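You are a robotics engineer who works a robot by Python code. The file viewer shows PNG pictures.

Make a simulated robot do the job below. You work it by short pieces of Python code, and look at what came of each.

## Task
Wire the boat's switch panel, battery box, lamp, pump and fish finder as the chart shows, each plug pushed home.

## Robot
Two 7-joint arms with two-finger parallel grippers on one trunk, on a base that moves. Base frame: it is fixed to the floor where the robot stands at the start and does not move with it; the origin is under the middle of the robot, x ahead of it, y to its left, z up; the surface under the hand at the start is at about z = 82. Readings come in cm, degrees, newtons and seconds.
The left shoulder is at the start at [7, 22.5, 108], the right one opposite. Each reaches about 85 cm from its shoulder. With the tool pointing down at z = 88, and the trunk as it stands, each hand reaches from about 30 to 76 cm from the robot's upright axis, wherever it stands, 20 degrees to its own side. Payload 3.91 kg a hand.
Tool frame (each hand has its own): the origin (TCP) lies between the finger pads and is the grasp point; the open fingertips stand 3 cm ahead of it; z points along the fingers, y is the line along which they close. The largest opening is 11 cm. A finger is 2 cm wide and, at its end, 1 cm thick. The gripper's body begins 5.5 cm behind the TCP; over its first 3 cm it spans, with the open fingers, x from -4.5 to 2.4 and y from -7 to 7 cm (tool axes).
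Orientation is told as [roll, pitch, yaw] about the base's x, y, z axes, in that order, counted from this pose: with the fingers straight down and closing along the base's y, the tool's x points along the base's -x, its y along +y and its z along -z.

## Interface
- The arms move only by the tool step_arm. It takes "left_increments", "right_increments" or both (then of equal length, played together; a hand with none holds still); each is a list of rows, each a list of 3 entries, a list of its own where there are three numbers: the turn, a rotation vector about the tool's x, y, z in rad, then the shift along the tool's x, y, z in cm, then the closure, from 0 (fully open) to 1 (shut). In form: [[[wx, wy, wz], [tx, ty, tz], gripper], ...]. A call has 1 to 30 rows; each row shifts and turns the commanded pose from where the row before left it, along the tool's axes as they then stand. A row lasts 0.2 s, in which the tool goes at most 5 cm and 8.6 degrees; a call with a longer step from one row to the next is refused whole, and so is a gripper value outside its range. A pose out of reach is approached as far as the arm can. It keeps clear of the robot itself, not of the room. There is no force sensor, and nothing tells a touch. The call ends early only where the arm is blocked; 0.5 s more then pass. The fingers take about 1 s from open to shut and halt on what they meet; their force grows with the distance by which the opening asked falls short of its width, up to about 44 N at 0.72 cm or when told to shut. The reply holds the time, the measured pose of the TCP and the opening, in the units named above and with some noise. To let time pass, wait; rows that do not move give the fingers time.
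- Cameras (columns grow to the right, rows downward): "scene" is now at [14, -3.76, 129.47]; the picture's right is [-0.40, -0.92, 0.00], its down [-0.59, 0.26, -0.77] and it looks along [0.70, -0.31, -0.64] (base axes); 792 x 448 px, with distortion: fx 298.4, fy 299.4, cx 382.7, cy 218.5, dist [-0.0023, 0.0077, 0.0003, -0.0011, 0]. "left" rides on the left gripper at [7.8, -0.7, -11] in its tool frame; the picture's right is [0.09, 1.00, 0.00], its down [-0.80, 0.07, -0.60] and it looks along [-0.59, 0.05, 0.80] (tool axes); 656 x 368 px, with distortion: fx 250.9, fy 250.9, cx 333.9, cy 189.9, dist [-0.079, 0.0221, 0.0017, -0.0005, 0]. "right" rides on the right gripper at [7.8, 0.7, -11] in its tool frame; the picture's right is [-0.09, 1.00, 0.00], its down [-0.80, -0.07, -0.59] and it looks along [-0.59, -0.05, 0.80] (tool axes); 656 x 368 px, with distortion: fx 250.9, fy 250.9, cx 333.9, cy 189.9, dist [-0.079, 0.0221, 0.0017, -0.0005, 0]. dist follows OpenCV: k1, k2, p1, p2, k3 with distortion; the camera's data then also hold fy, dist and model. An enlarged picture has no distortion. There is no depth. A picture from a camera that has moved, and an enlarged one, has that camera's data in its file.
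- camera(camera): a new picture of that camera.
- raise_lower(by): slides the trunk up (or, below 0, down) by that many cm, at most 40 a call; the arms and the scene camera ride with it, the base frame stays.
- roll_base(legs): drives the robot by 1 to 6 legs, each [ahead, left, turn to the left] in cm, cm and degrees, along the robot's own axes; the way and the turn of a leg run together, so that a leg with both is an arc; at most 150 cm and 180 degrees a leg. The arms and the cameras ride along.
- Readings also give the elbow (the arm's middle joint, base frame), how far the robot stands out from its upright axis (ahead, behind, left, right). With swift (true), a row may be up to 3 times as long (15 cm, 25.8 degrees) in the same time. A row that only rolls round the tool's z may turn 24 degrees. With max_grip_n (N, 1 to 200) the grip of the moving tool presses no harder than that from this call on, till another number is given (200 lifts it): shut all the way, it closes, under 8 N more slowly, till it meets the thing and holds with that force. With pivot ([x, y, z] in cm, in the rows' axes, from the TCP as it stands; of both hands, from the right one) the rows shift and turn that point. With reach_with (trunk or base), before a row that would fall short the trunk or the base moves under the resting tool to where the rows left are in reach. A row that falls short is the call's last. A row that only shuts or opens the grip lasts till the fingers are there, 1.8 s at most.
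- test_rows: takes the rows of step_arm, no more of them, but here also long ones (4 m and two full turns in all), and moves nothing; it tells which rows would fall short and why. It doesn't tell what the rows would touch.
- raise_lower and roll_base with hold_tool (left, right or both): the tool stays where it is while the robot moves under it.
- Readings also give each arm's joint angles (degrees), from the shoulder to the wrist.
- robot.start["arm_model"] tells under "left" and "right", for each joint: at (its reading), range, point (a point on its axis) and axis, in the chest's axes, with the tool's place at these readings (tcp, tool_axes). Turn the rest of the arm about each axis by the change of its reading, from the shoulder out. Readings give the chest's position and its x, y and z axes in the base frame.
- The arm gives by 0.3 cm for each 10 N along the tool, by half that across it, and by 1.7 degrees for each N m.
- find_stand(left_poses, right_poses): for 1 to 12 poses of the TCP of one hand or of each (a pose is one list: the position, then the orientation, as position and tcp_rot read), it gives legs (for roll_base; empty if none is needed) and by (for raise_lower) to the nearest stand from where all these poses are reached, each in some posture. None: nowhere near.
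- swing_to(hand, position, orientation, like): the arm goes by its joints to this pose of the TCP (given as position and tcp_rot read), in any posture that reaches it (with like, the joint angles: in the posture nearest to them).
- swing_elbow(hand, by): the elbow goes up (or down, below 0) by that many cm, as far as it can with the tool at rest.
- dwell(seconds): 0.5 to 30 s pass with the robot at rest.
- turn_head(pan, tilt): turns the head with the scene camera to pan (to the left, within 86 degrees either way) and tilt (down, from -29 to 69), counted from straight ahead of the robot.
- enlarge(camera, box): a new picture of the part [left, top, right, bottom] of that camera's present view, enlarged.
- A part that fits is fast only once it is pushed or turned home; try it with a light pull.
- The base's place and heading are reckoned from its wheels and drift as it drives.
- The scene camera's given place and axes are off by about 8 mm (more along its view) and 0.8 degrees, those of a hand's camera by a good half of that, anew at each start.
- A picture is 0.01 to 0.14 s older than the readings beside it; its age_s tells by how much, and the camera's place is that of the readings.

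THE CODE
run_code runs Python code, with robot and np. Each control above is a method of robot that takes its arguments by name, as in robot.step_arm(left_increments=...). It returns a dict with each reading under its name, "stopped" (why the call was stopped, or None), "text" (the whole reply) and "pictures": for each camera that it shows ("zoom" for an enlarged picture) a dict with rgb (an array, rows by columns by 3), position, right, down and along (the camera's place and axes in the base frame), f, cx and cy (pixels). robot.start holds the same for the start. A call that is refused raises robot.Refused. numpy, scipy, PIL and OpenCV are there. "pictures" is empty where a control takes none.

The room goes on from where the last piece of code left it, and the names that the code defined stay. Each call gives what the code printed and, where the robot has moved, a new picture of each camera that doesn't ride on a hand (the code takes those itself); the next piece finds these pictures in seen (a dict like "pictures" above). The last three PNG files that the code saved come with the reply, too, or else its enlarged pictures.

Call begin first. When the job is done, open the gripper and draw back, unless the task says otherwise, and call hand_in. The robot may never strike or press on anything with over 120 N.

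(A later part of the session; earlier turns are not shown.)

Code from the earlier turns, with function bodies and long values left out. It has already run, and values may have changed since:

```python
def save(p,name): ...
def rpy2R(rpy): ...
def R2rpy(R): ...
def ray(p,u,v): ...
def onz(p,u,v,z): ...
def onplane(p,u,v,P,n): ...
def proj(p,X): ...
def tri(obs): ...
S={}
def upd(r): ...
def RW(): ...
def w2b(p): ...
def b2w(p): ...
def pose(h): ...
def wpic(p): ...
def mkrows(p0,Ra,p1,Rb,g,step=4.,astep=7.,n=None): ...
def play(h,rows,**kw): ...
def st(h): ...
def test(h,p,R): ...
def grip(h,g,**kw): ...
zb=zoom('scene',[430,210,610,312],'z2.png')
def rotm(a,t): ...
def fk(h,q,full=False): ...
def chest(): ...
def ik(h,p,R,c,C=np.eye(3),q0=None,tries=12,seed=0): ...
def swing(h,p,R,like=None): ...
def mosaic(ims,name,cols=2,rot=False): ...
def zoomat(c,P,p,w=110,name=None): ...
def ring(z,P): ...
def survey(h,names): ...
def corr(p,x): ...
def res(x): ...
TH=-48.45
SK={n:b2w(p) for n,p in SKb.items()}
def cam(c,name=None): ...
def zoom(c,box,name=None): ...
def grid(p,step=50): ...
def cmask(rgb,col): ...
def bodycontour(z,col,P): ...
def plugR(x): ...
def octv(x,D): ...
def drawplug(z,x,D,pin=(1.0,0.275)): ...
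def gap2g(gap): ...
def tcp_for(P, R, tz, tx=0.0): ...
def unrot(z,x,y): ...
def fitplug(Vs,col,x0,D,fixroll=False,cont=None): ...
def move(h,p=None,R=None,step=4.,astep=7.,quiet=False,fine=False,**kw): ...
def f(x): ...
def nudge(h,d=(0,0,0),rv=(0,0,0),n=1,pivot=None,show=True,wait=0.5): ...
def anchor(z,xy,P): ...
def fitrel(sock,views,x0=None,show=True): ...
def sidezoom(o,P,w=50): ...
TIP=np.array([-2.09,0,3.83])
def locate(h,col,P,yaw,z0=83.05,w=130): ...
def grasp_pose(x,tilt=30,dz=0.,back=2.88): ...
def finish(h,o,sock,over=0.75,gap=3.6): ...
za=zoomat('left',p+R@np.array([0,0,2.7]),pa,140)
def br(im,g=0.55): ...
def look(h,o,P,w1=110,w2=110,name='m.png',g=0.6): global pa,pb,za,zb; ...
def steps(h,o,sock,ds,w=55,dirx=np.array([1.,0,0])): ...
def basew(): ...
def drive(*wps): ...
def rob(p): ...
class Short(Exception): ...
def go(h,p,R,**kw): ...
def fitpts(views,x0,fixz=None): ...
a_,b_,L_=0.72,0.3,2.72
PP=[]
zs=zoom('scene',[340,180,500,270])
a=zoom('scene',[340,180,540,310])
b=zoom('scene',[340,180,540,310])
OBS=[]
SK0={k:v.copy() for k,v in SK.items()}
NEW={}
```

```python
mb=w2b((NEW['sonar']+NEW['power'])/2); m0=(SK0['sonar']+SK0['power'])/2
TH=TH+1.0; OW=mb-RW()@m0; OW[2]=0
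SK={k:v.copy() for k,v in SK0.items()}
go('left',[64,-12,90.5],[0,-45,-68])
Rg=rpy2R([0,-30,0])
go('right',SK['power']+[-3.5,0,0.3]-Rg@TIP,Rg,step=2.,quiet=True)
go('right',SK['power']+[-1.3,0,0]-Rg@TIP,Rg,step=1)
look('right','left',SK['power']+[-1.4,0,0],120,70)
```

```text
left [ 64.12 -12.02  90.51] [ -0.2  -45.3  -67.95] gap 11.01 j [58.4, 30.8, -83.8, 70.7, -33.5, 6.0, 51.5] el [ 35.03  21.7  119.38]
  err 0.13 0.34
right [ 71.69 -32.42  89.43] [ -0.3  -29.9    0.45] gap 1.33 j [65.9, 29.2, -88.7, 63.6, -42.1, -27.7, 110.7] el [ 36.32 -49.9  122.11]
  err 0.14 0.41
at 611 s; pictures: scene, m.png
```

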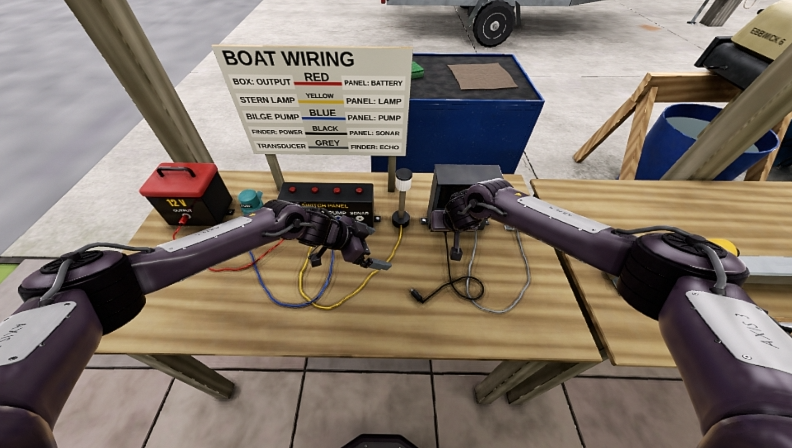

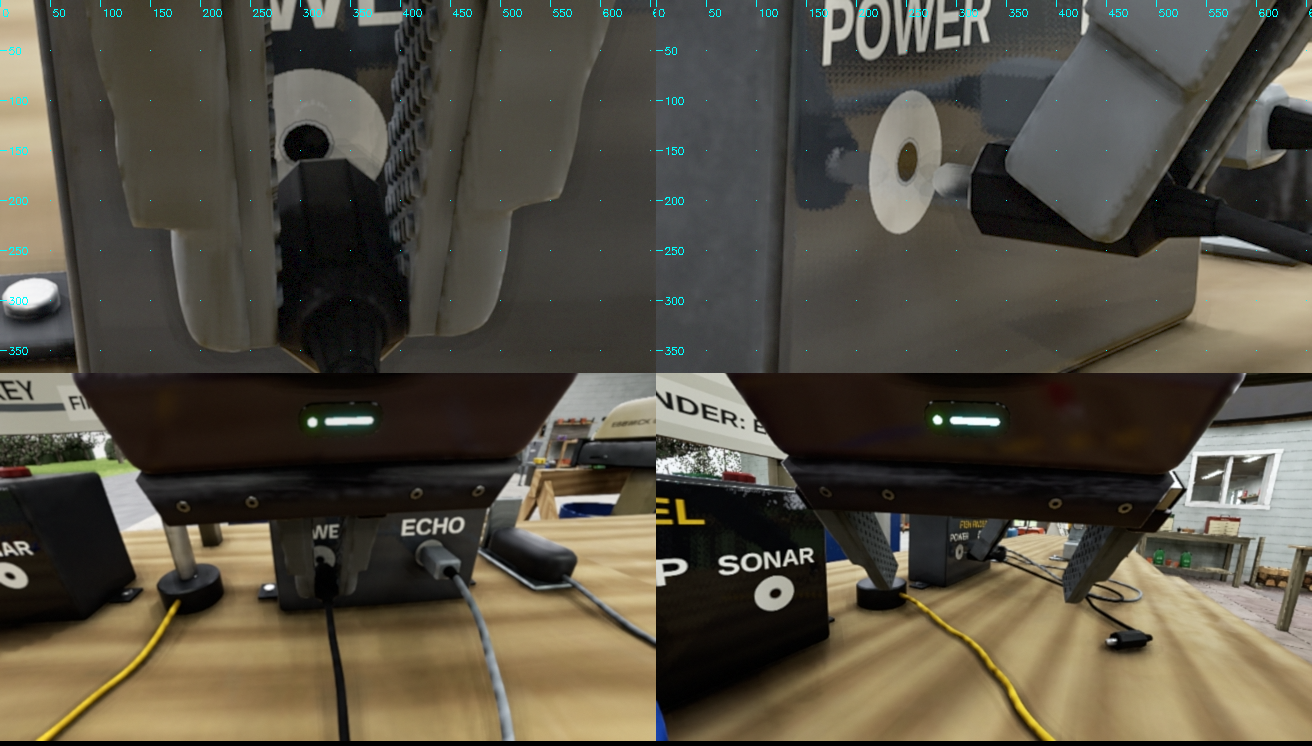

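```python
own=[((0,b_,a_),(301,160)),((0,-b_,a_),(347,158)),((0,a_,b_),(280,186)),((0,-a_,b_),(377,184))]
side=[((0.95,0,0),(279,179)),((-3.95,0,0),(563,217))]
x=fitrel('power',[(za,(306,144),own),(zb,(252,162),side)],show=False)
nudge('right',[0.35,0.13,0.18],n=2)
look('right','left',SK['power']+[-1.0,0,0],110,50)
```

```text
face-sock [-1.38 -0.18 -0.27] tip-sock [-0.43 -0.17 -0.27] yaw,pitch(down+),roll [1.05 0.16 1.52] rms 0.035
right moved [0.51 0.27 0.27] [0. 0. 0.] at [ 72.19 -32.15  89.7 ] [ -0.3  -29.9    0.45] 1.33
at 612 s; pictures: scene, m.png
```

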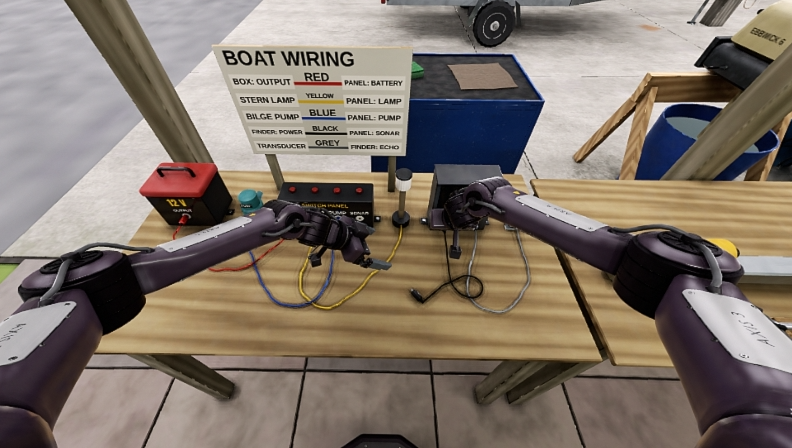

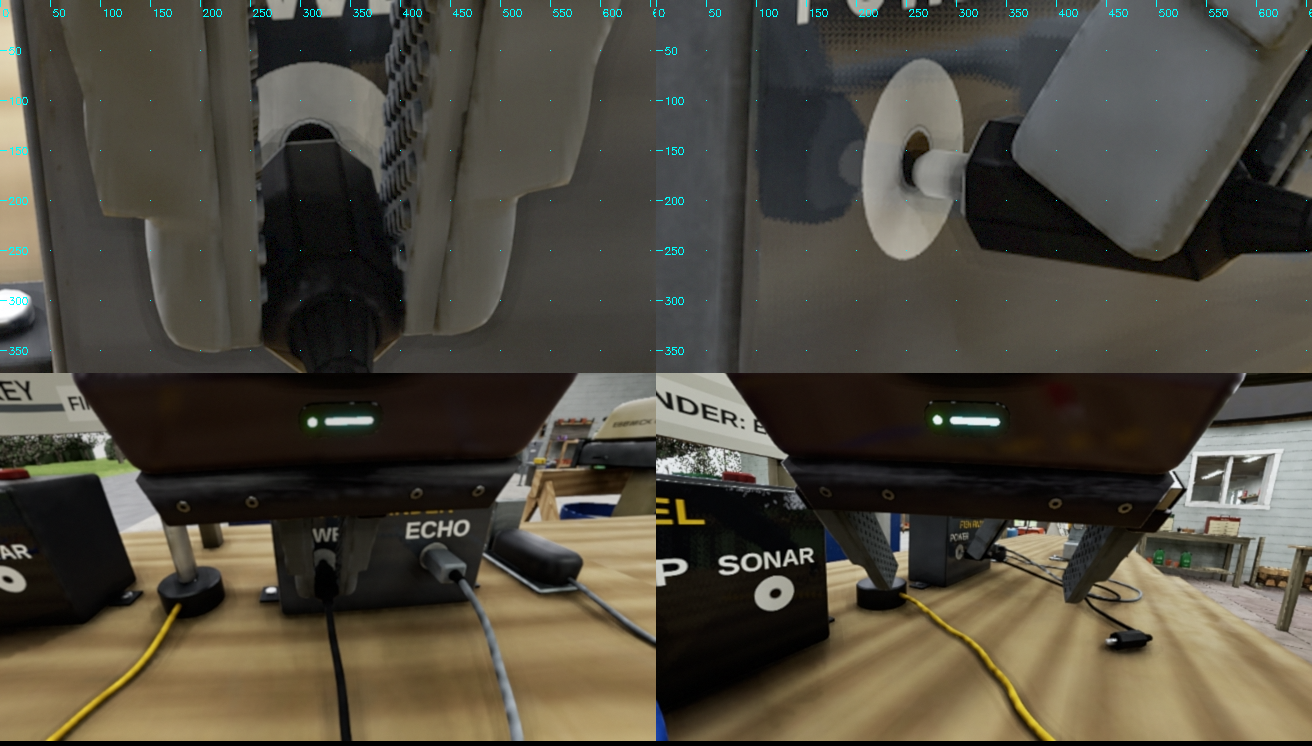

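```python
nudge('right',[0,0,0.12])
look('right','left',SK['power']+[-1.0,0,0],110,50)
```

```text
right moved [-0.27  0.03  0.02] [0. 0. 0.] at [ 71.92 -32.12  89.72] [ -0.3  -29.9    0.45] 1.33
at 613 s; pictures: scene, m.png
```

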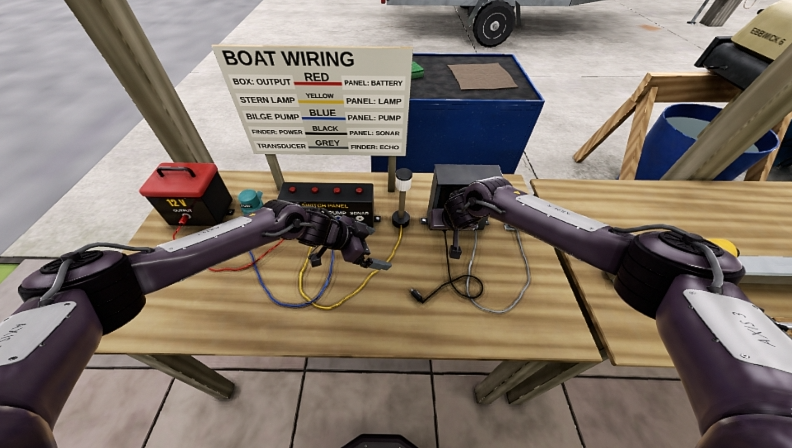

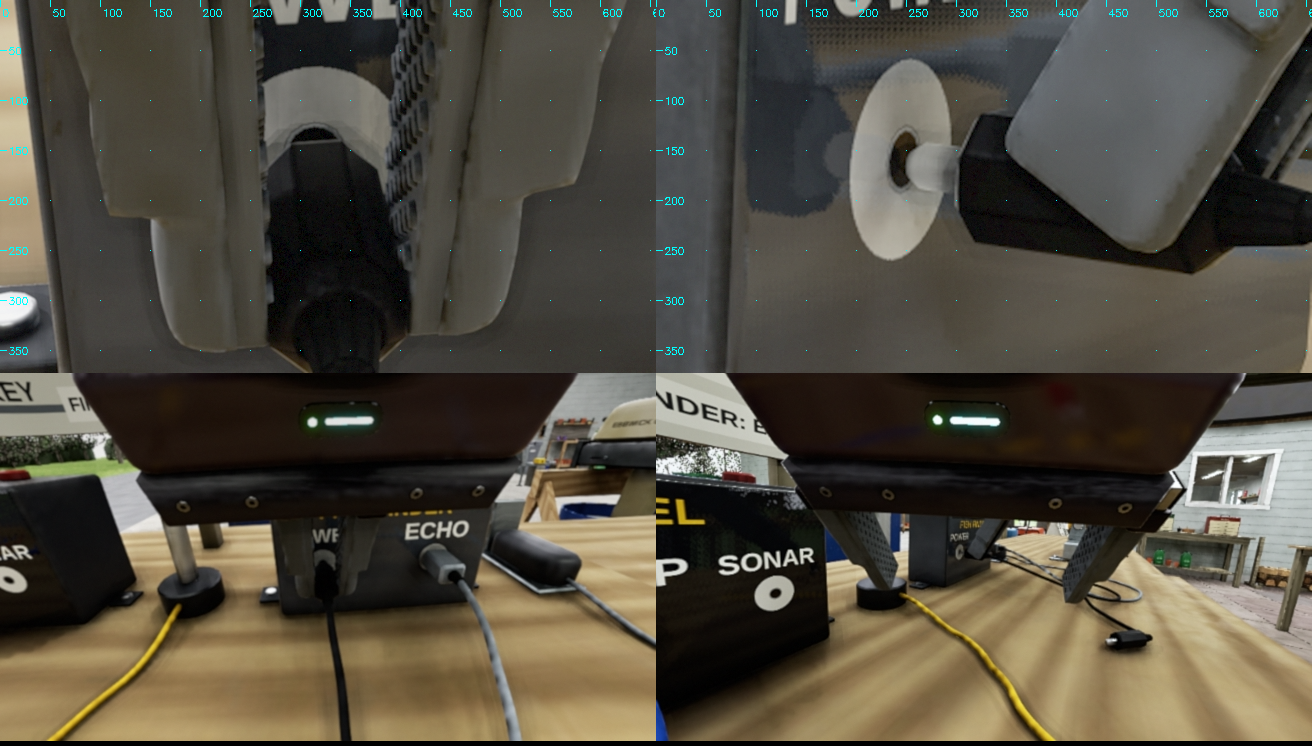

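```python
steps('right','left','power',[[0.45,-0.01,0.03],0.45]);
```

```text
right moved [ 0.46 -0.1  -0.02] [-0.09  0.4   0.05] at [ 72.38 -32.22  89.7 ] [ -0.4  -29.5    0.55] 1.33
right moved [0.2  0.02 0.03] [-0.   0.3  0.1] at [ 72.58 -32.19  89.73] [ -0.4  -29.2    0.65] 1.33
at 616 s; pictures: scene, m.png
```

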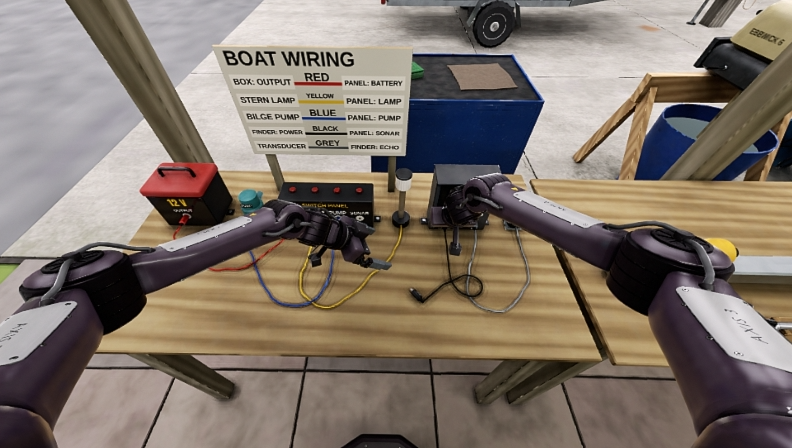

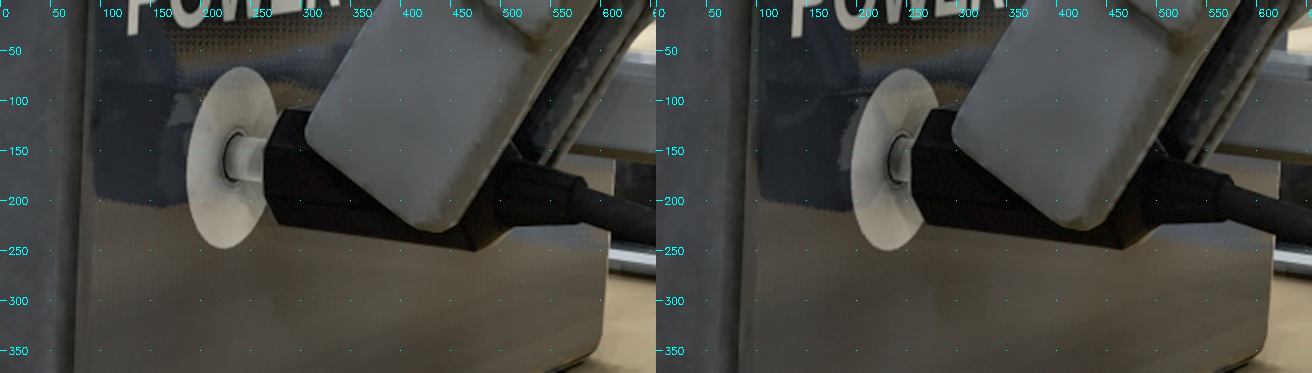

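```python
steps('right','left','power',[0.35,0.25,0.18,0.15]);
```

```text
right moved [ 0.34 -0.1   0.09] [-0.09 -0.   -0.05] at [ 72.93 -32.29  89.82] [ -0.5  -29.2    0.65] 1.33
right moved [ 0.19  0.03 -0.05] [0. 0. 0.] at [ 73.12 -32.26  89.77] [ -0.5  -29.2    0.65] 1.33
right moved [0. 0. 0.] [-0.   0.1  0. ] at [ 73.12 -32.26  89.77] [ -0.5  -29.1    0.65] 1.33
right moved [ 0.03  0.   -0.03] [-0.   0.3  0. ] at [ 73.14 -32.26  89.74] [ -0.5  -28.8    0.65] 1.33
at 620 s; pictures: scene, m.png
```

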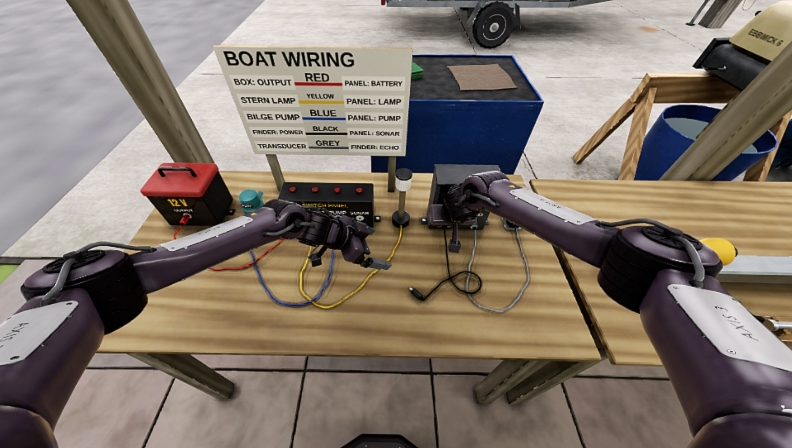

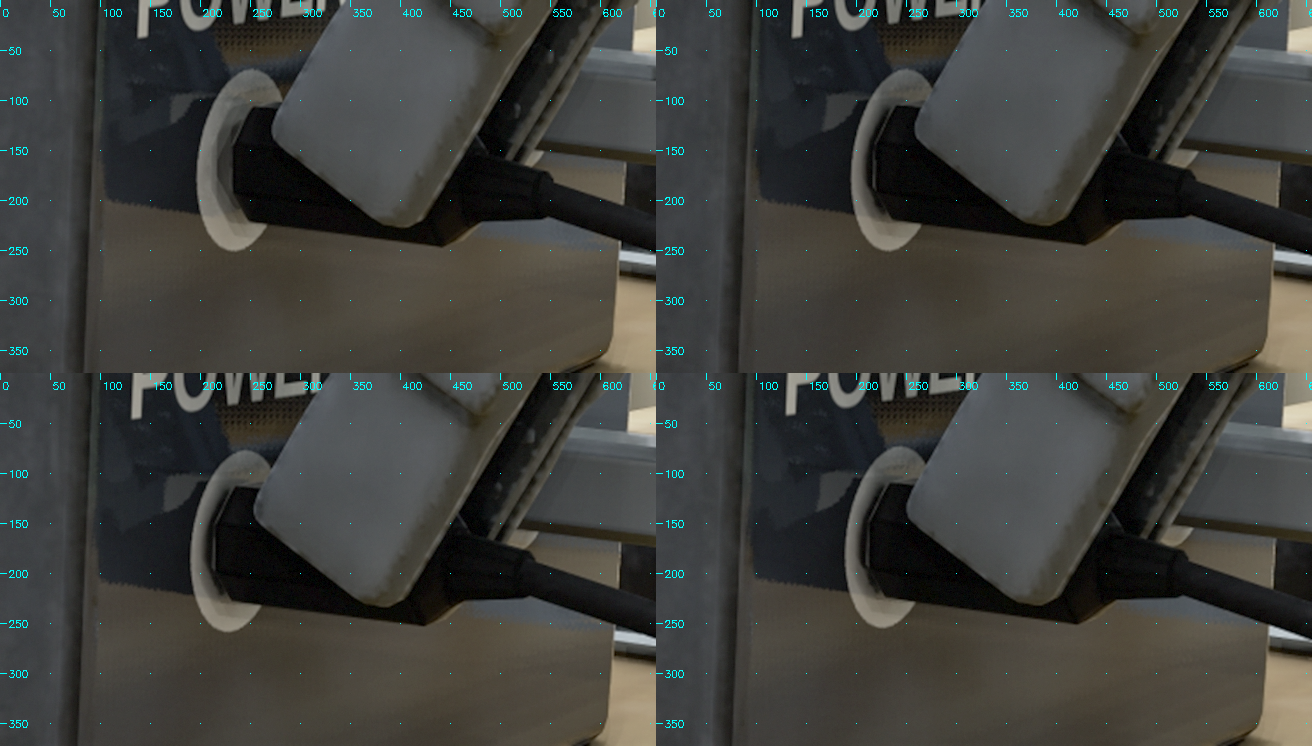

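```python
finish('right','left','power',over=0.68)
go('left',[58,-2,98],[0,-35,-20],quiet=True)
go('right',[62,-36,100],[0,-35,10],quiet=True)
zs=zoom('scene',[380,230,540,320]); save(zs,'z.png')
c,C=chest()
for h in('left','right'): print(h,ik(h,[53,-23.5,85.4],[0,-30,40],c,C,q0=np.array(S[h+'_joint angles'])))
```

```text
right moved [-0.05 -0.16 -0.05] [ 0.44 -0.8  -0.06] at [ 73.09 -32.42  89.69] [ -0.   -29.6    0.35] 1.33
right moved [ 0.02 -0.01  0.04] [-0.   0.4  0.1] at [ 73.12 -32.43  89.73] [  0.   -29.2    0.45] 1.33
right moved [-0.01  0.01 -0.02] [-0.09 -0.2  -0.15] at [ 73.1  -32.41  89.71] [ -0.1  -29.4    0.35] 1.33
right gap 3.52
right moved [-2.52  0.03  4.57] [-0.   0.1  0.1] at [ 70.76 -32.22  94.33] [ -0.1  -29.8    0.45] 3.52
left [(13.7, array([ 33.,  -9., -72.,  59.,   9., -89.,  98.]), array([ 29.,   1., 109.]))]
right [(46.3, array([ 30.,  40., -61.,  96., -38., -35.,  63.]), array([ 25., -55., 113.]))]
at 631 s; pictures: scene, m.png, z.png
```

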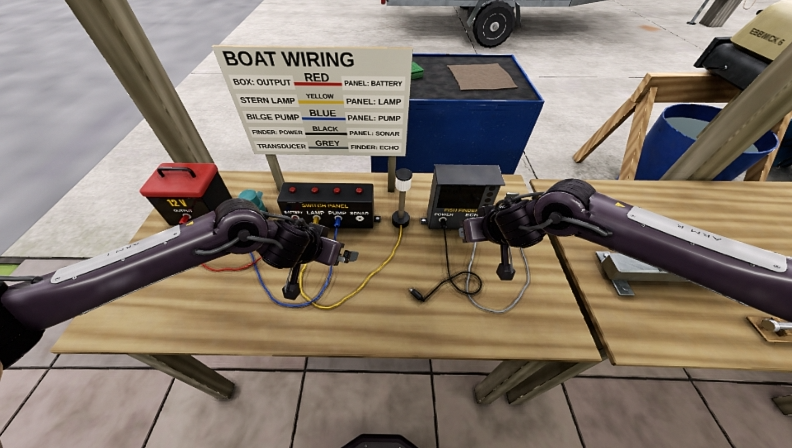

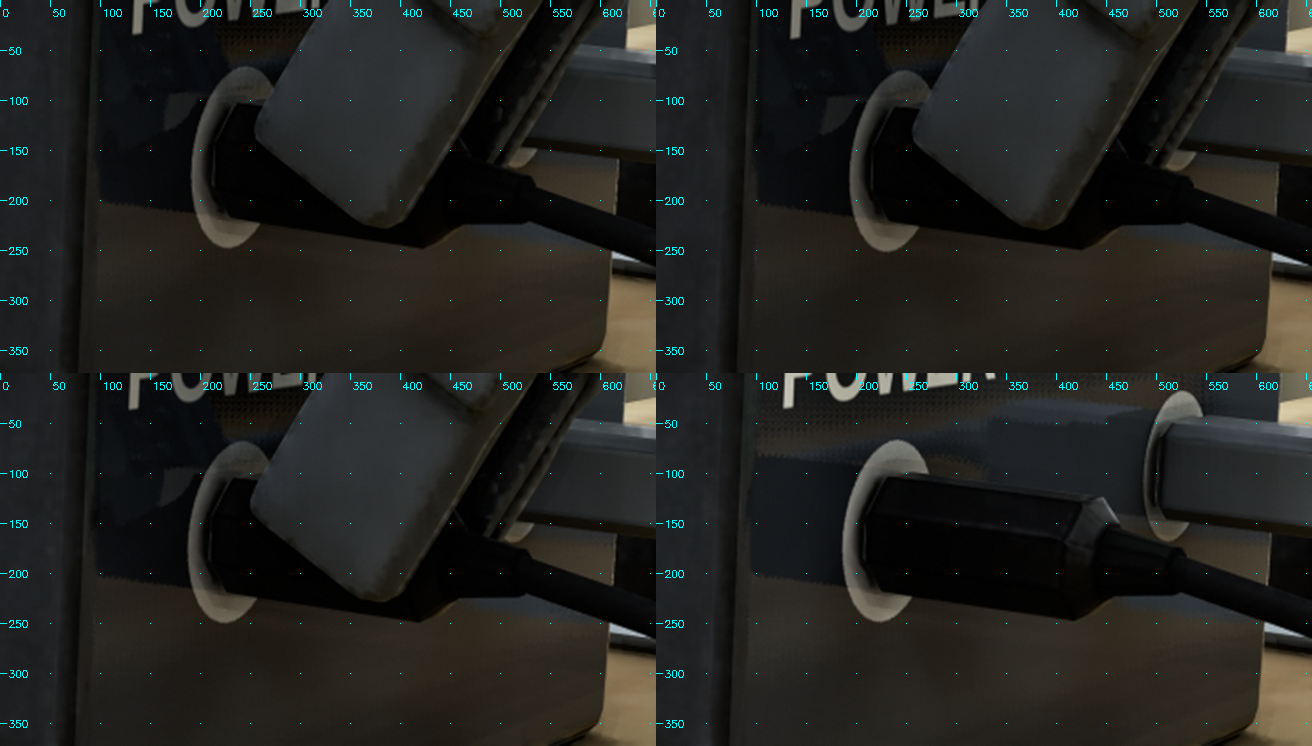

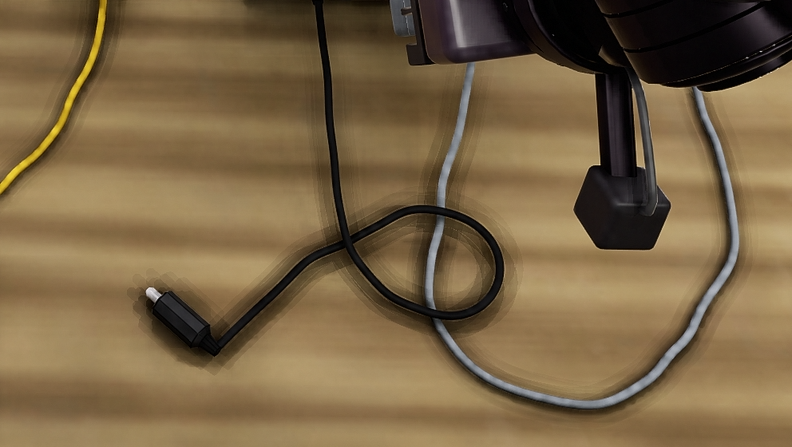

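```python
K0=onz(zs,182,318,83.05)-[1.2,0,0]; print(K0)
grip('right',gap2g(4.5))
go('right',[K0[0]-1,K0[1]-1,92],[0,-12,40],quiet=True)
go('left',[62,-2,92],[0,-42,-110],quiet=True)
pr=cam('right'); zA=zoomat('right',K0,pr,150)
pl=cam('left'); zL=zoomat('left',K0,pl,90)
mosaic([grid(br(zA['rgb'][::-1,::-1],0.6)),grid(br(zL['rgb'][::-1,::-1],0.6)),pr['rgb'][::-1,::-1],pl['rgb'][::-1,::-1]],'m.png')
```

```text
[ 54.54 -23.37  83.05]
right gap 4.56
at 638 s; pictures: scene, m.png
```

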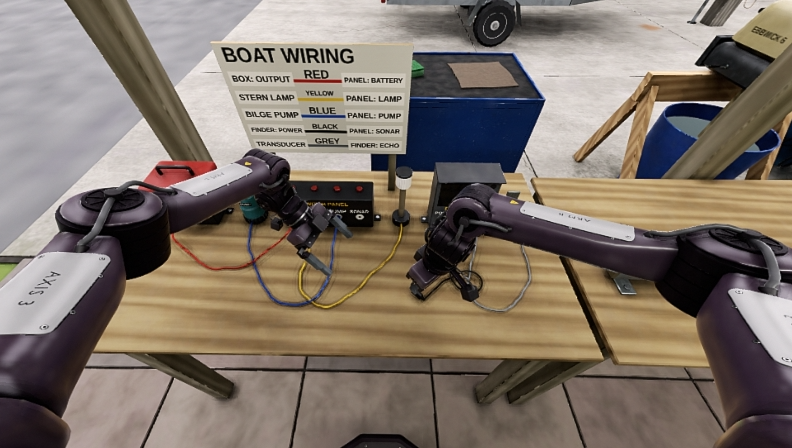

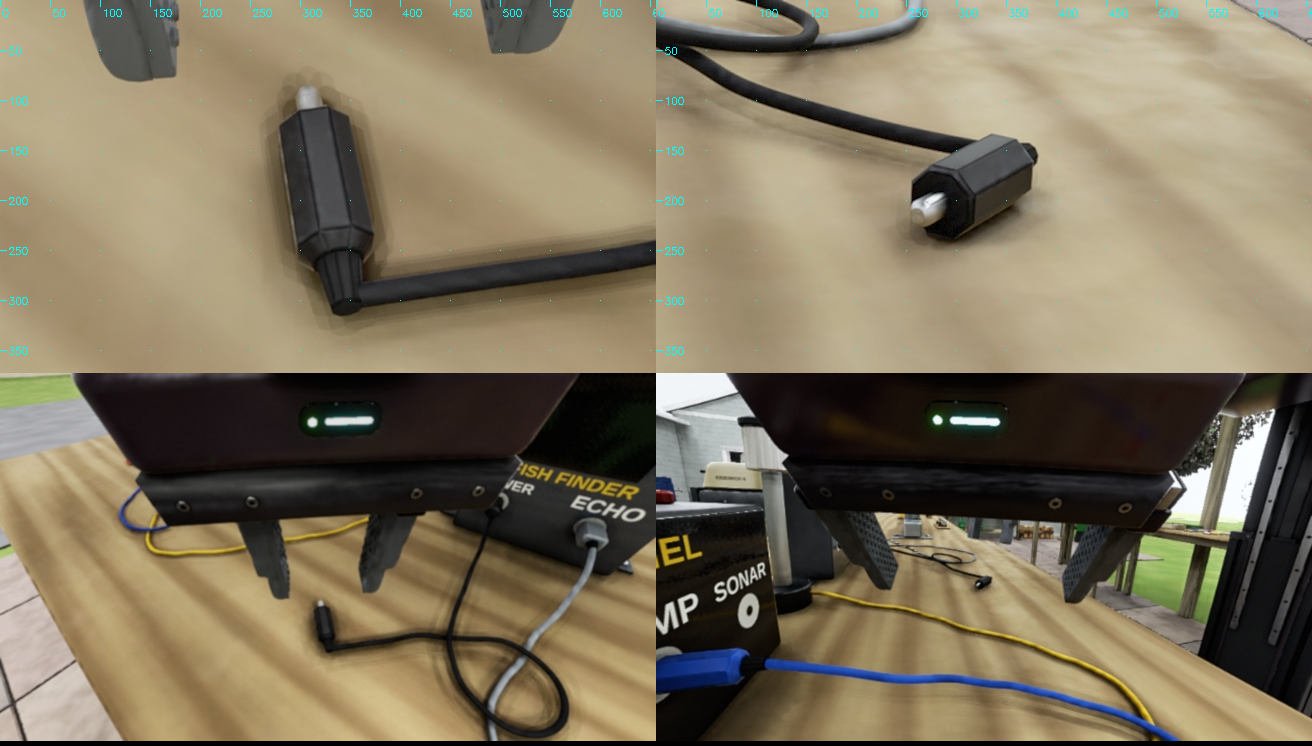

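```python
ptsA=[((0,b_,a_),(301,108)),((0,-b_,a_),(326,106)),((-L_,b_,a_),(319,230)),((-L_,-b_,a_),(348,228)),((-L_,a_,b_),(297,243)),((-L_,-a_,b_),(372,233))]
xk=fitpts([(zA,ptsA)],[55.5,-22,83,42],83.05)
fitpts([(zA,ptsA),(zL,[((0.95,0,0),(263,216)),((-3.95,0,0),(376,155))])],[55.5,-22,83,42])
pg,Rg=grasp_pose(xk); print(pg)
go('right',pg+[0,0,2.5],Rg,step=2,quiet=True)
go('left',[57,-6,91],[0,-42,-95],quiet=True)
go('right',pg+[0,0,0.7],Rg,step=1)
look('right','left',xk[:3]+[-1,-1,0.5],140,90)
```

```text
[ 55.42 -22.44  83.05  43.6    0.     0.  ] 1.739336227384357
[ 55.5  -22.4   82.91  43.46   0.     0.  ] 1.6047290624503454
[ 53.18 -24.57  85.48]
right [ 53.23 -24.53  86.19] [ -0.3  -30.    43.65] gap 4.56 j [58.2, 45.9, -96.0, 98.4, -29.9, -23.9, 79.2] el [ 30.29 -56.88 121.18]
  err 0.07 0.28
at 644 s; pictures: scene, m.png
```

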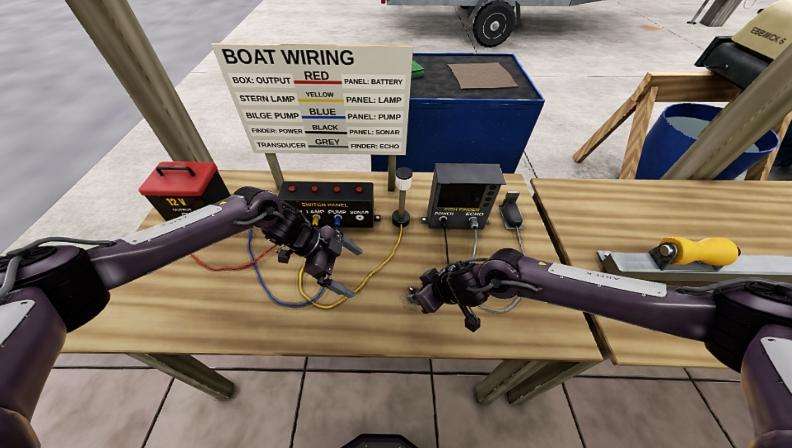

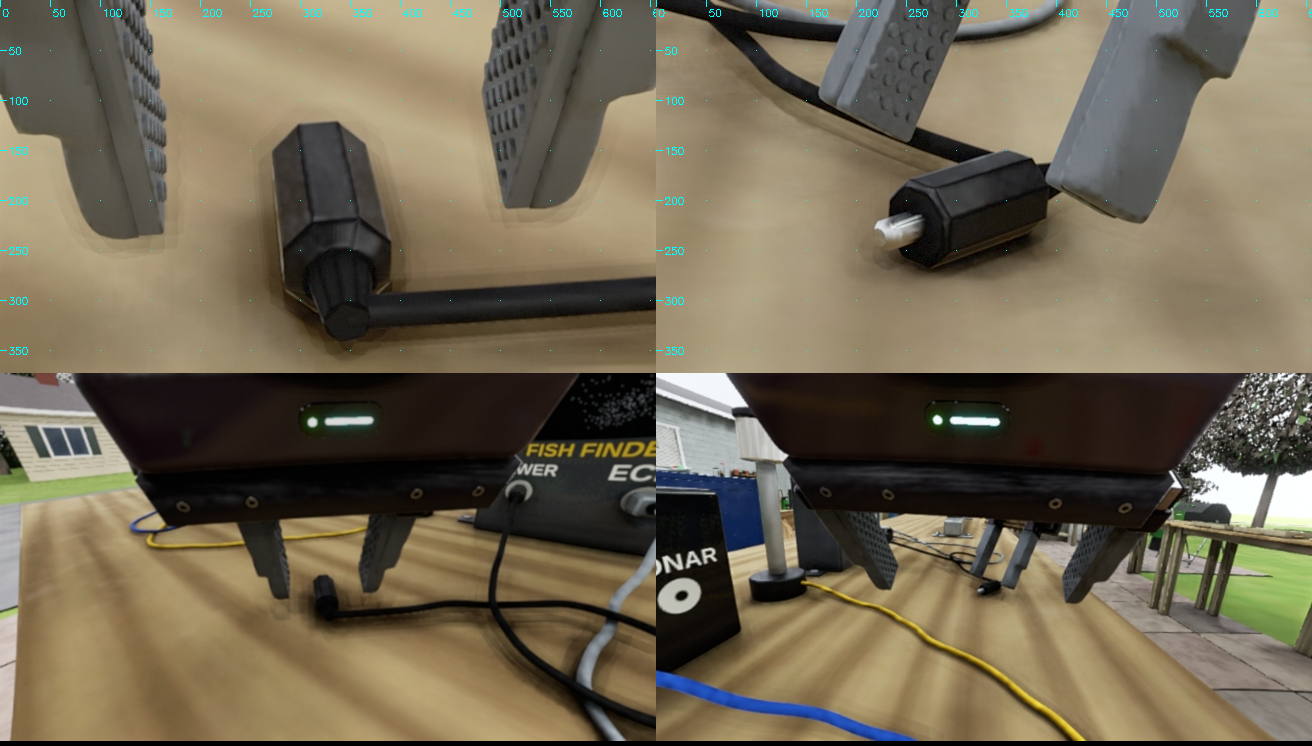

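```python
nudge('right',[0.04,0.04,-0.85],n=2)
grip('right',1.0); upd(robot.dwell(seconds=0.5)); st('right')
nudge('right',[0,0,4.5],n=3)
p,R=pose('right'); pr=cam('right'); zB=zoomat('right',p+R@np.array([0,0,2.7]),pr,140)
go('left',[60,13,96],[0,-40,-65],quiet=True)
go('right',[56,-14,93],[0,-30,30],step=2,quiet=True)
a=zoom('scene',[340,200,560,330])
go('right',[64,-8,92.5],[0,-30,5],step=2,quiet=True)
mosaic([grid(br(zB['rgb'][::-1,::-1],0.6)),cam('right')['rgb'][::-1,::-1],a,zoom('scene',[340,200,560,330])],'m.png')
```

```text
right moved [ 0.23 -0.05 -0.9 ] [0.19 0.05 0.1 ] at [ 53.46 -24.58  85.29] [ -0.1  -30.1   43.65] 4.56
right gap 1.36
right [ 53.54 -24.59  85.33] [ -0.1  -30.    43.55] gap 1.36 j [57.4, 45.2, -96.2, 96.9, -28.9, -23.5, 78.4] el [ 30.7  -56.82 120.47]
right moved [-0.04  0.04  4.38] [ 0.  -0.   0.2] at [ 53.49 -24.55  89.71] [ -0.1  -30.    43.75] 1.36
at 656 s; pictures: scene, m.png
```

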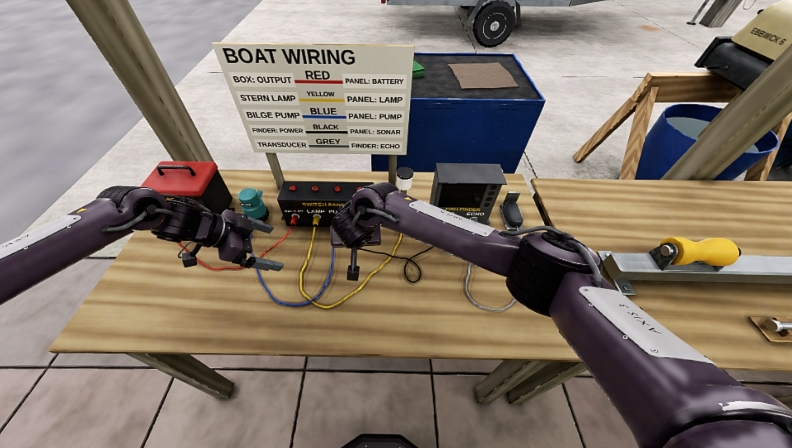

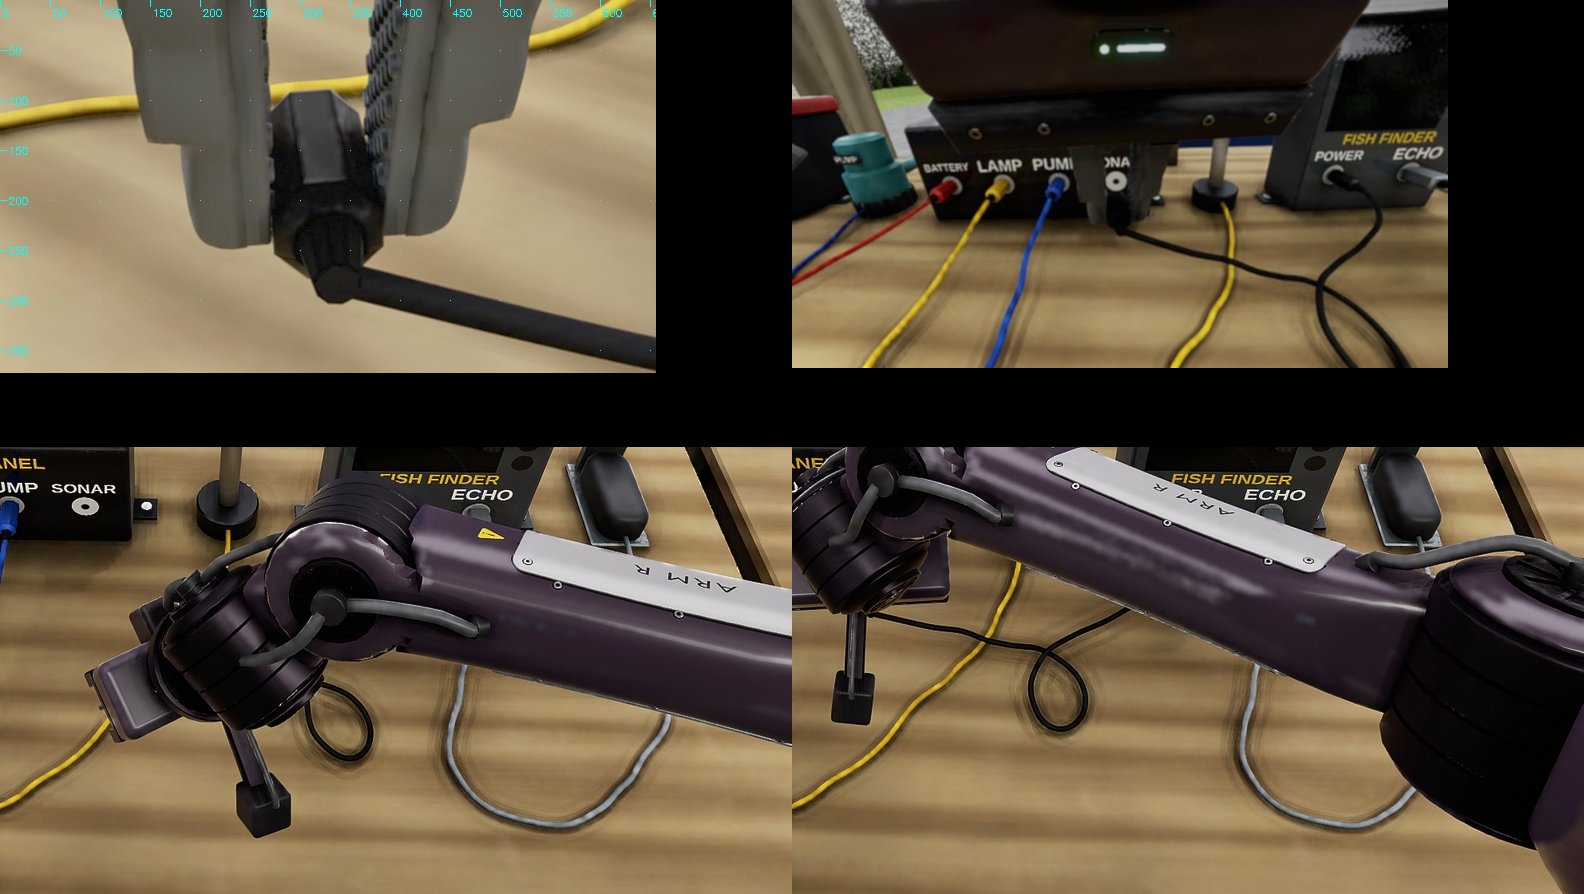

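```python
go('left',[64,13,93],[0,-40,-62],quiet=True)
Rg=rpy2R([0,-30,0]); TIPB=np.array([-2.3,0,4.1])
go('right',SK['sonar']+[-3.5,0,0.4]-Rg@TIPB,Rg,step=2.,quiet=True)
go('right',SK['sonar']+[-1.2,0,0]-Rg@TIPB,Rg,step=1)
look('right','left',SK['sonar']+[-1.2,0,0],120,70,g=0.5)
```

```text
right [71.3  -7.58 89.73] [ -0.1  -29.9   -0.35] gap 1.36 j [64.2, -10.9, -80.9, 30.7, -42.4, -38.6, 109.2] el [ 37.87 -29.23 120.64]
  err 0.2 0.42
at 661 s; pictures: scene, m.png
```

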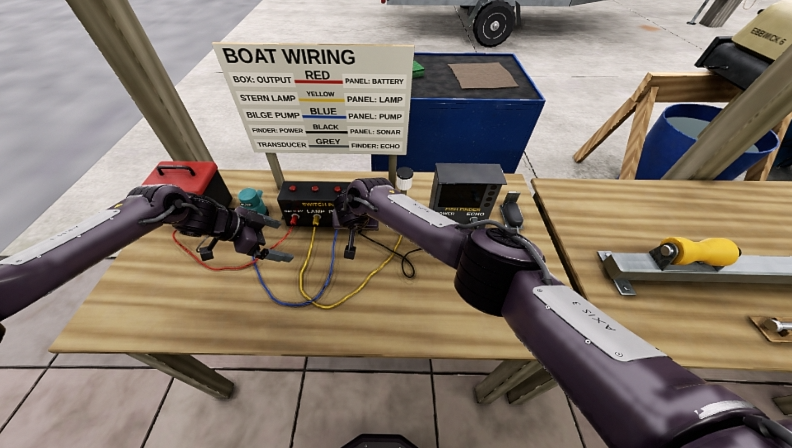

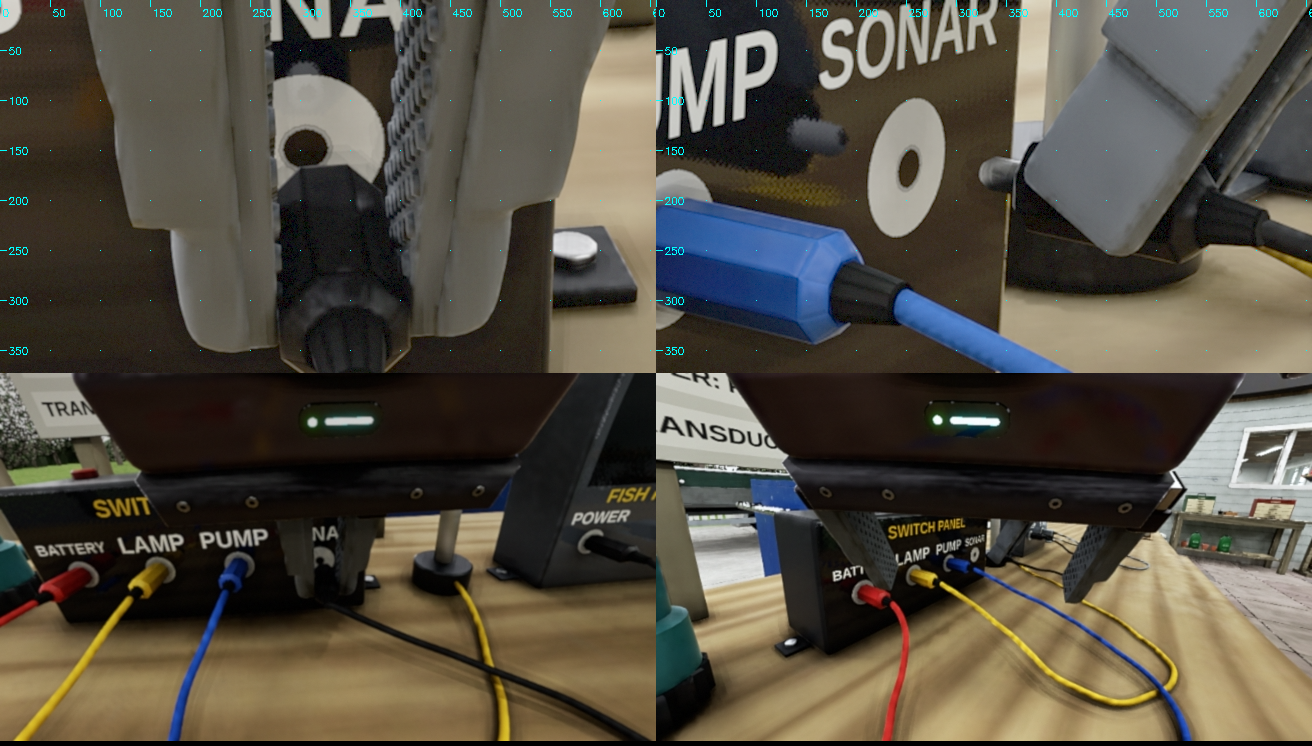

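```python
nudge('right',[0.95,0.11,-0.16],n=2)
look('right','left',SK['sonar']+[-1.0,0,0],110,50,g=0.5)
```

```text
right moved [ 0.93 -0.02 -0.3 ] [ 0.09 -0.   -0.05] at [72.23 -7.6  89.43] [ -0.   -29.9   -0.45] 1.36
at 663 s; pictures: scene, m.png
```

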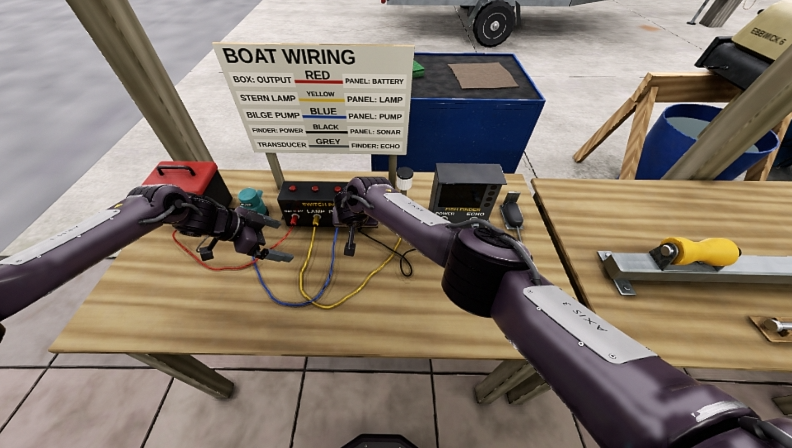

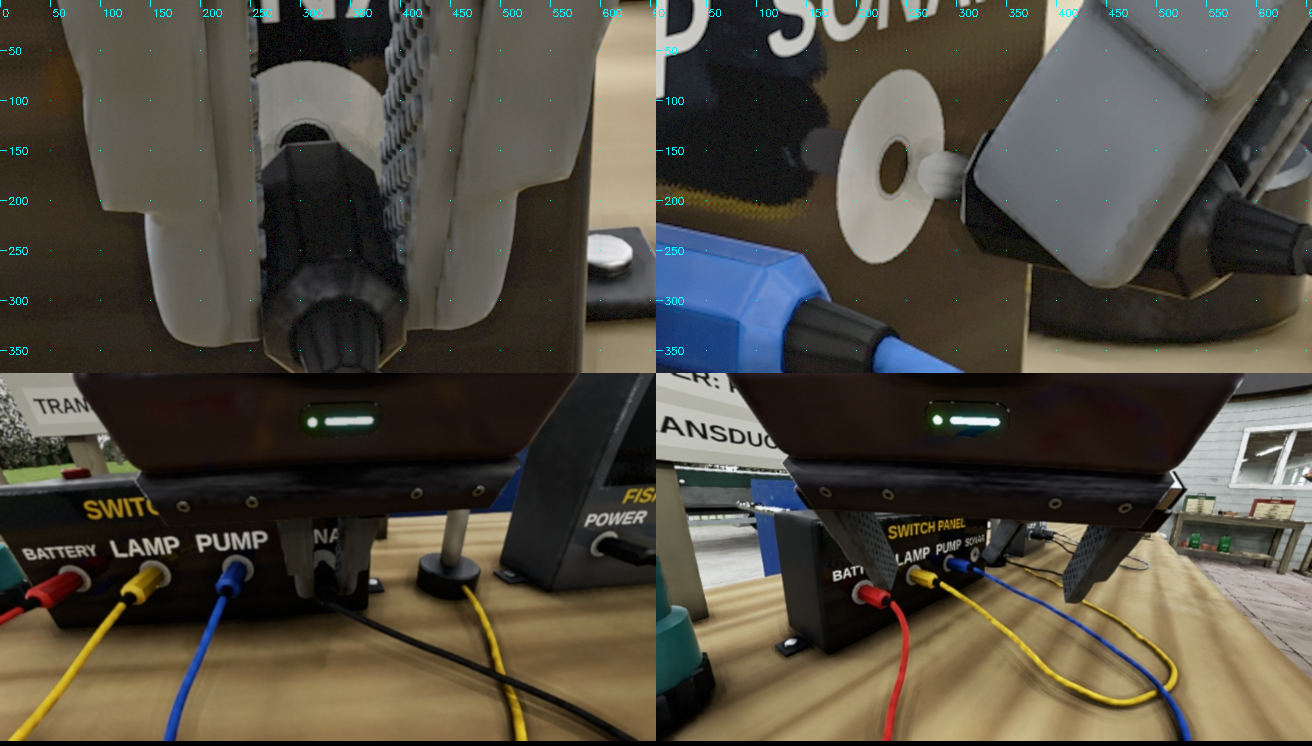

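```python
steps('right','left','sonar',[[0.25,0.04,-0.03],0.4,0.4],w=50);
```

```text
right moved [ 0.32 -0.08  0.06] [-0.09 -0.1   0.05] at [72.55 -7.68 89.49] [ -0.1  -30.    -0.35] 1.36
right moved [0.26 0.03 0.03] [0.17 0.1  0.2 ] at [72.81 -7.65 89.52] [  0.1  -29.9   -0.25] 1.36
right moved [0.25 0.06 0.03] [-0.35  0.1  -0.1 ] at [73.06 -7.59 89.55] [ -0.3  -29.8   -0.15] 1.36
at 667 s; pictures: scene, m.png
```

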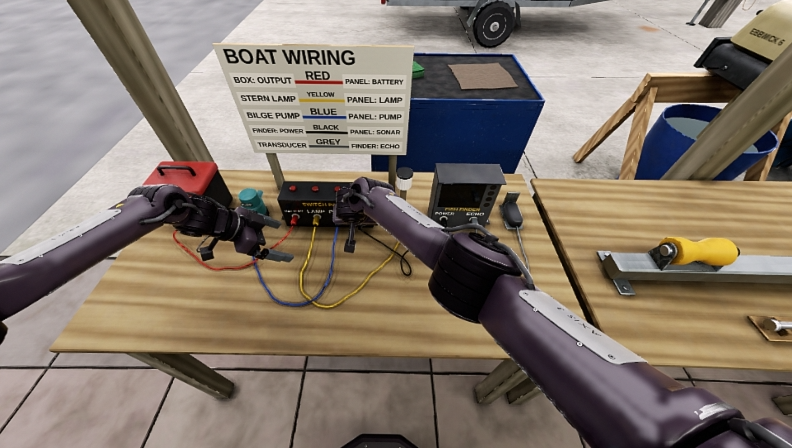

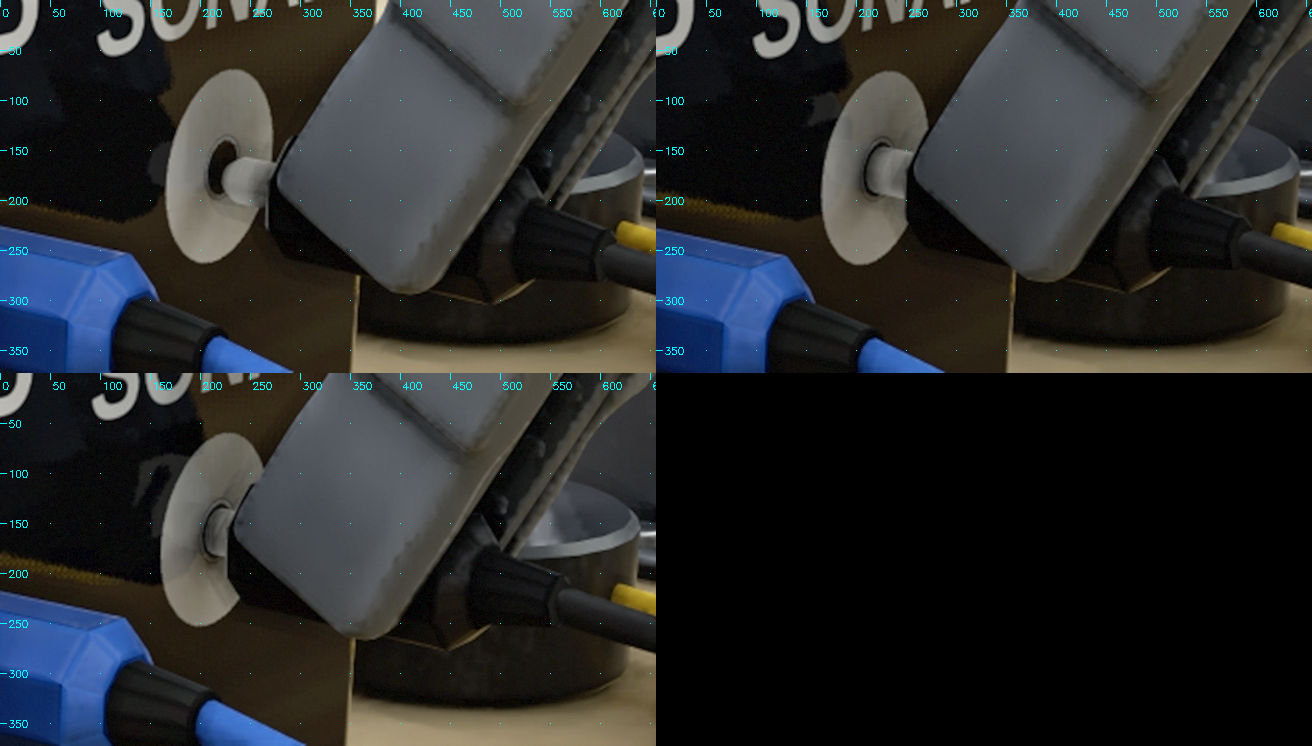

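```python
steps('right','left','sonar',[0.4,0.25,0.2,0.2],w=50);
```

```text
right moved [ 0.14  0.1  -0.04] [ 0.   0.2 -0.1] at [73.2  -7.48 89.51] [ -0.3  -29.6   -0.25] 1.36
right moved [ 0.39 -0.07  0.02] [ 0.09 -0.1  -0.05] at [73.58 -7.55 89.53] [ -0.2  -29.7   -0.35] 1.36
right moved [0. 0. 0.] [0. 0. 0.] at [73.58 -7.55 89.53] [ -0.2  -29.7   -0.35] 1.36
right moved [0. 0. 0.] [-0.  -0.   0.1] at [73.58 -7.55 89.53] [ -0.2  -29.7   -0.25] 1.36
at 672 s; pictures: scene, m.png
```

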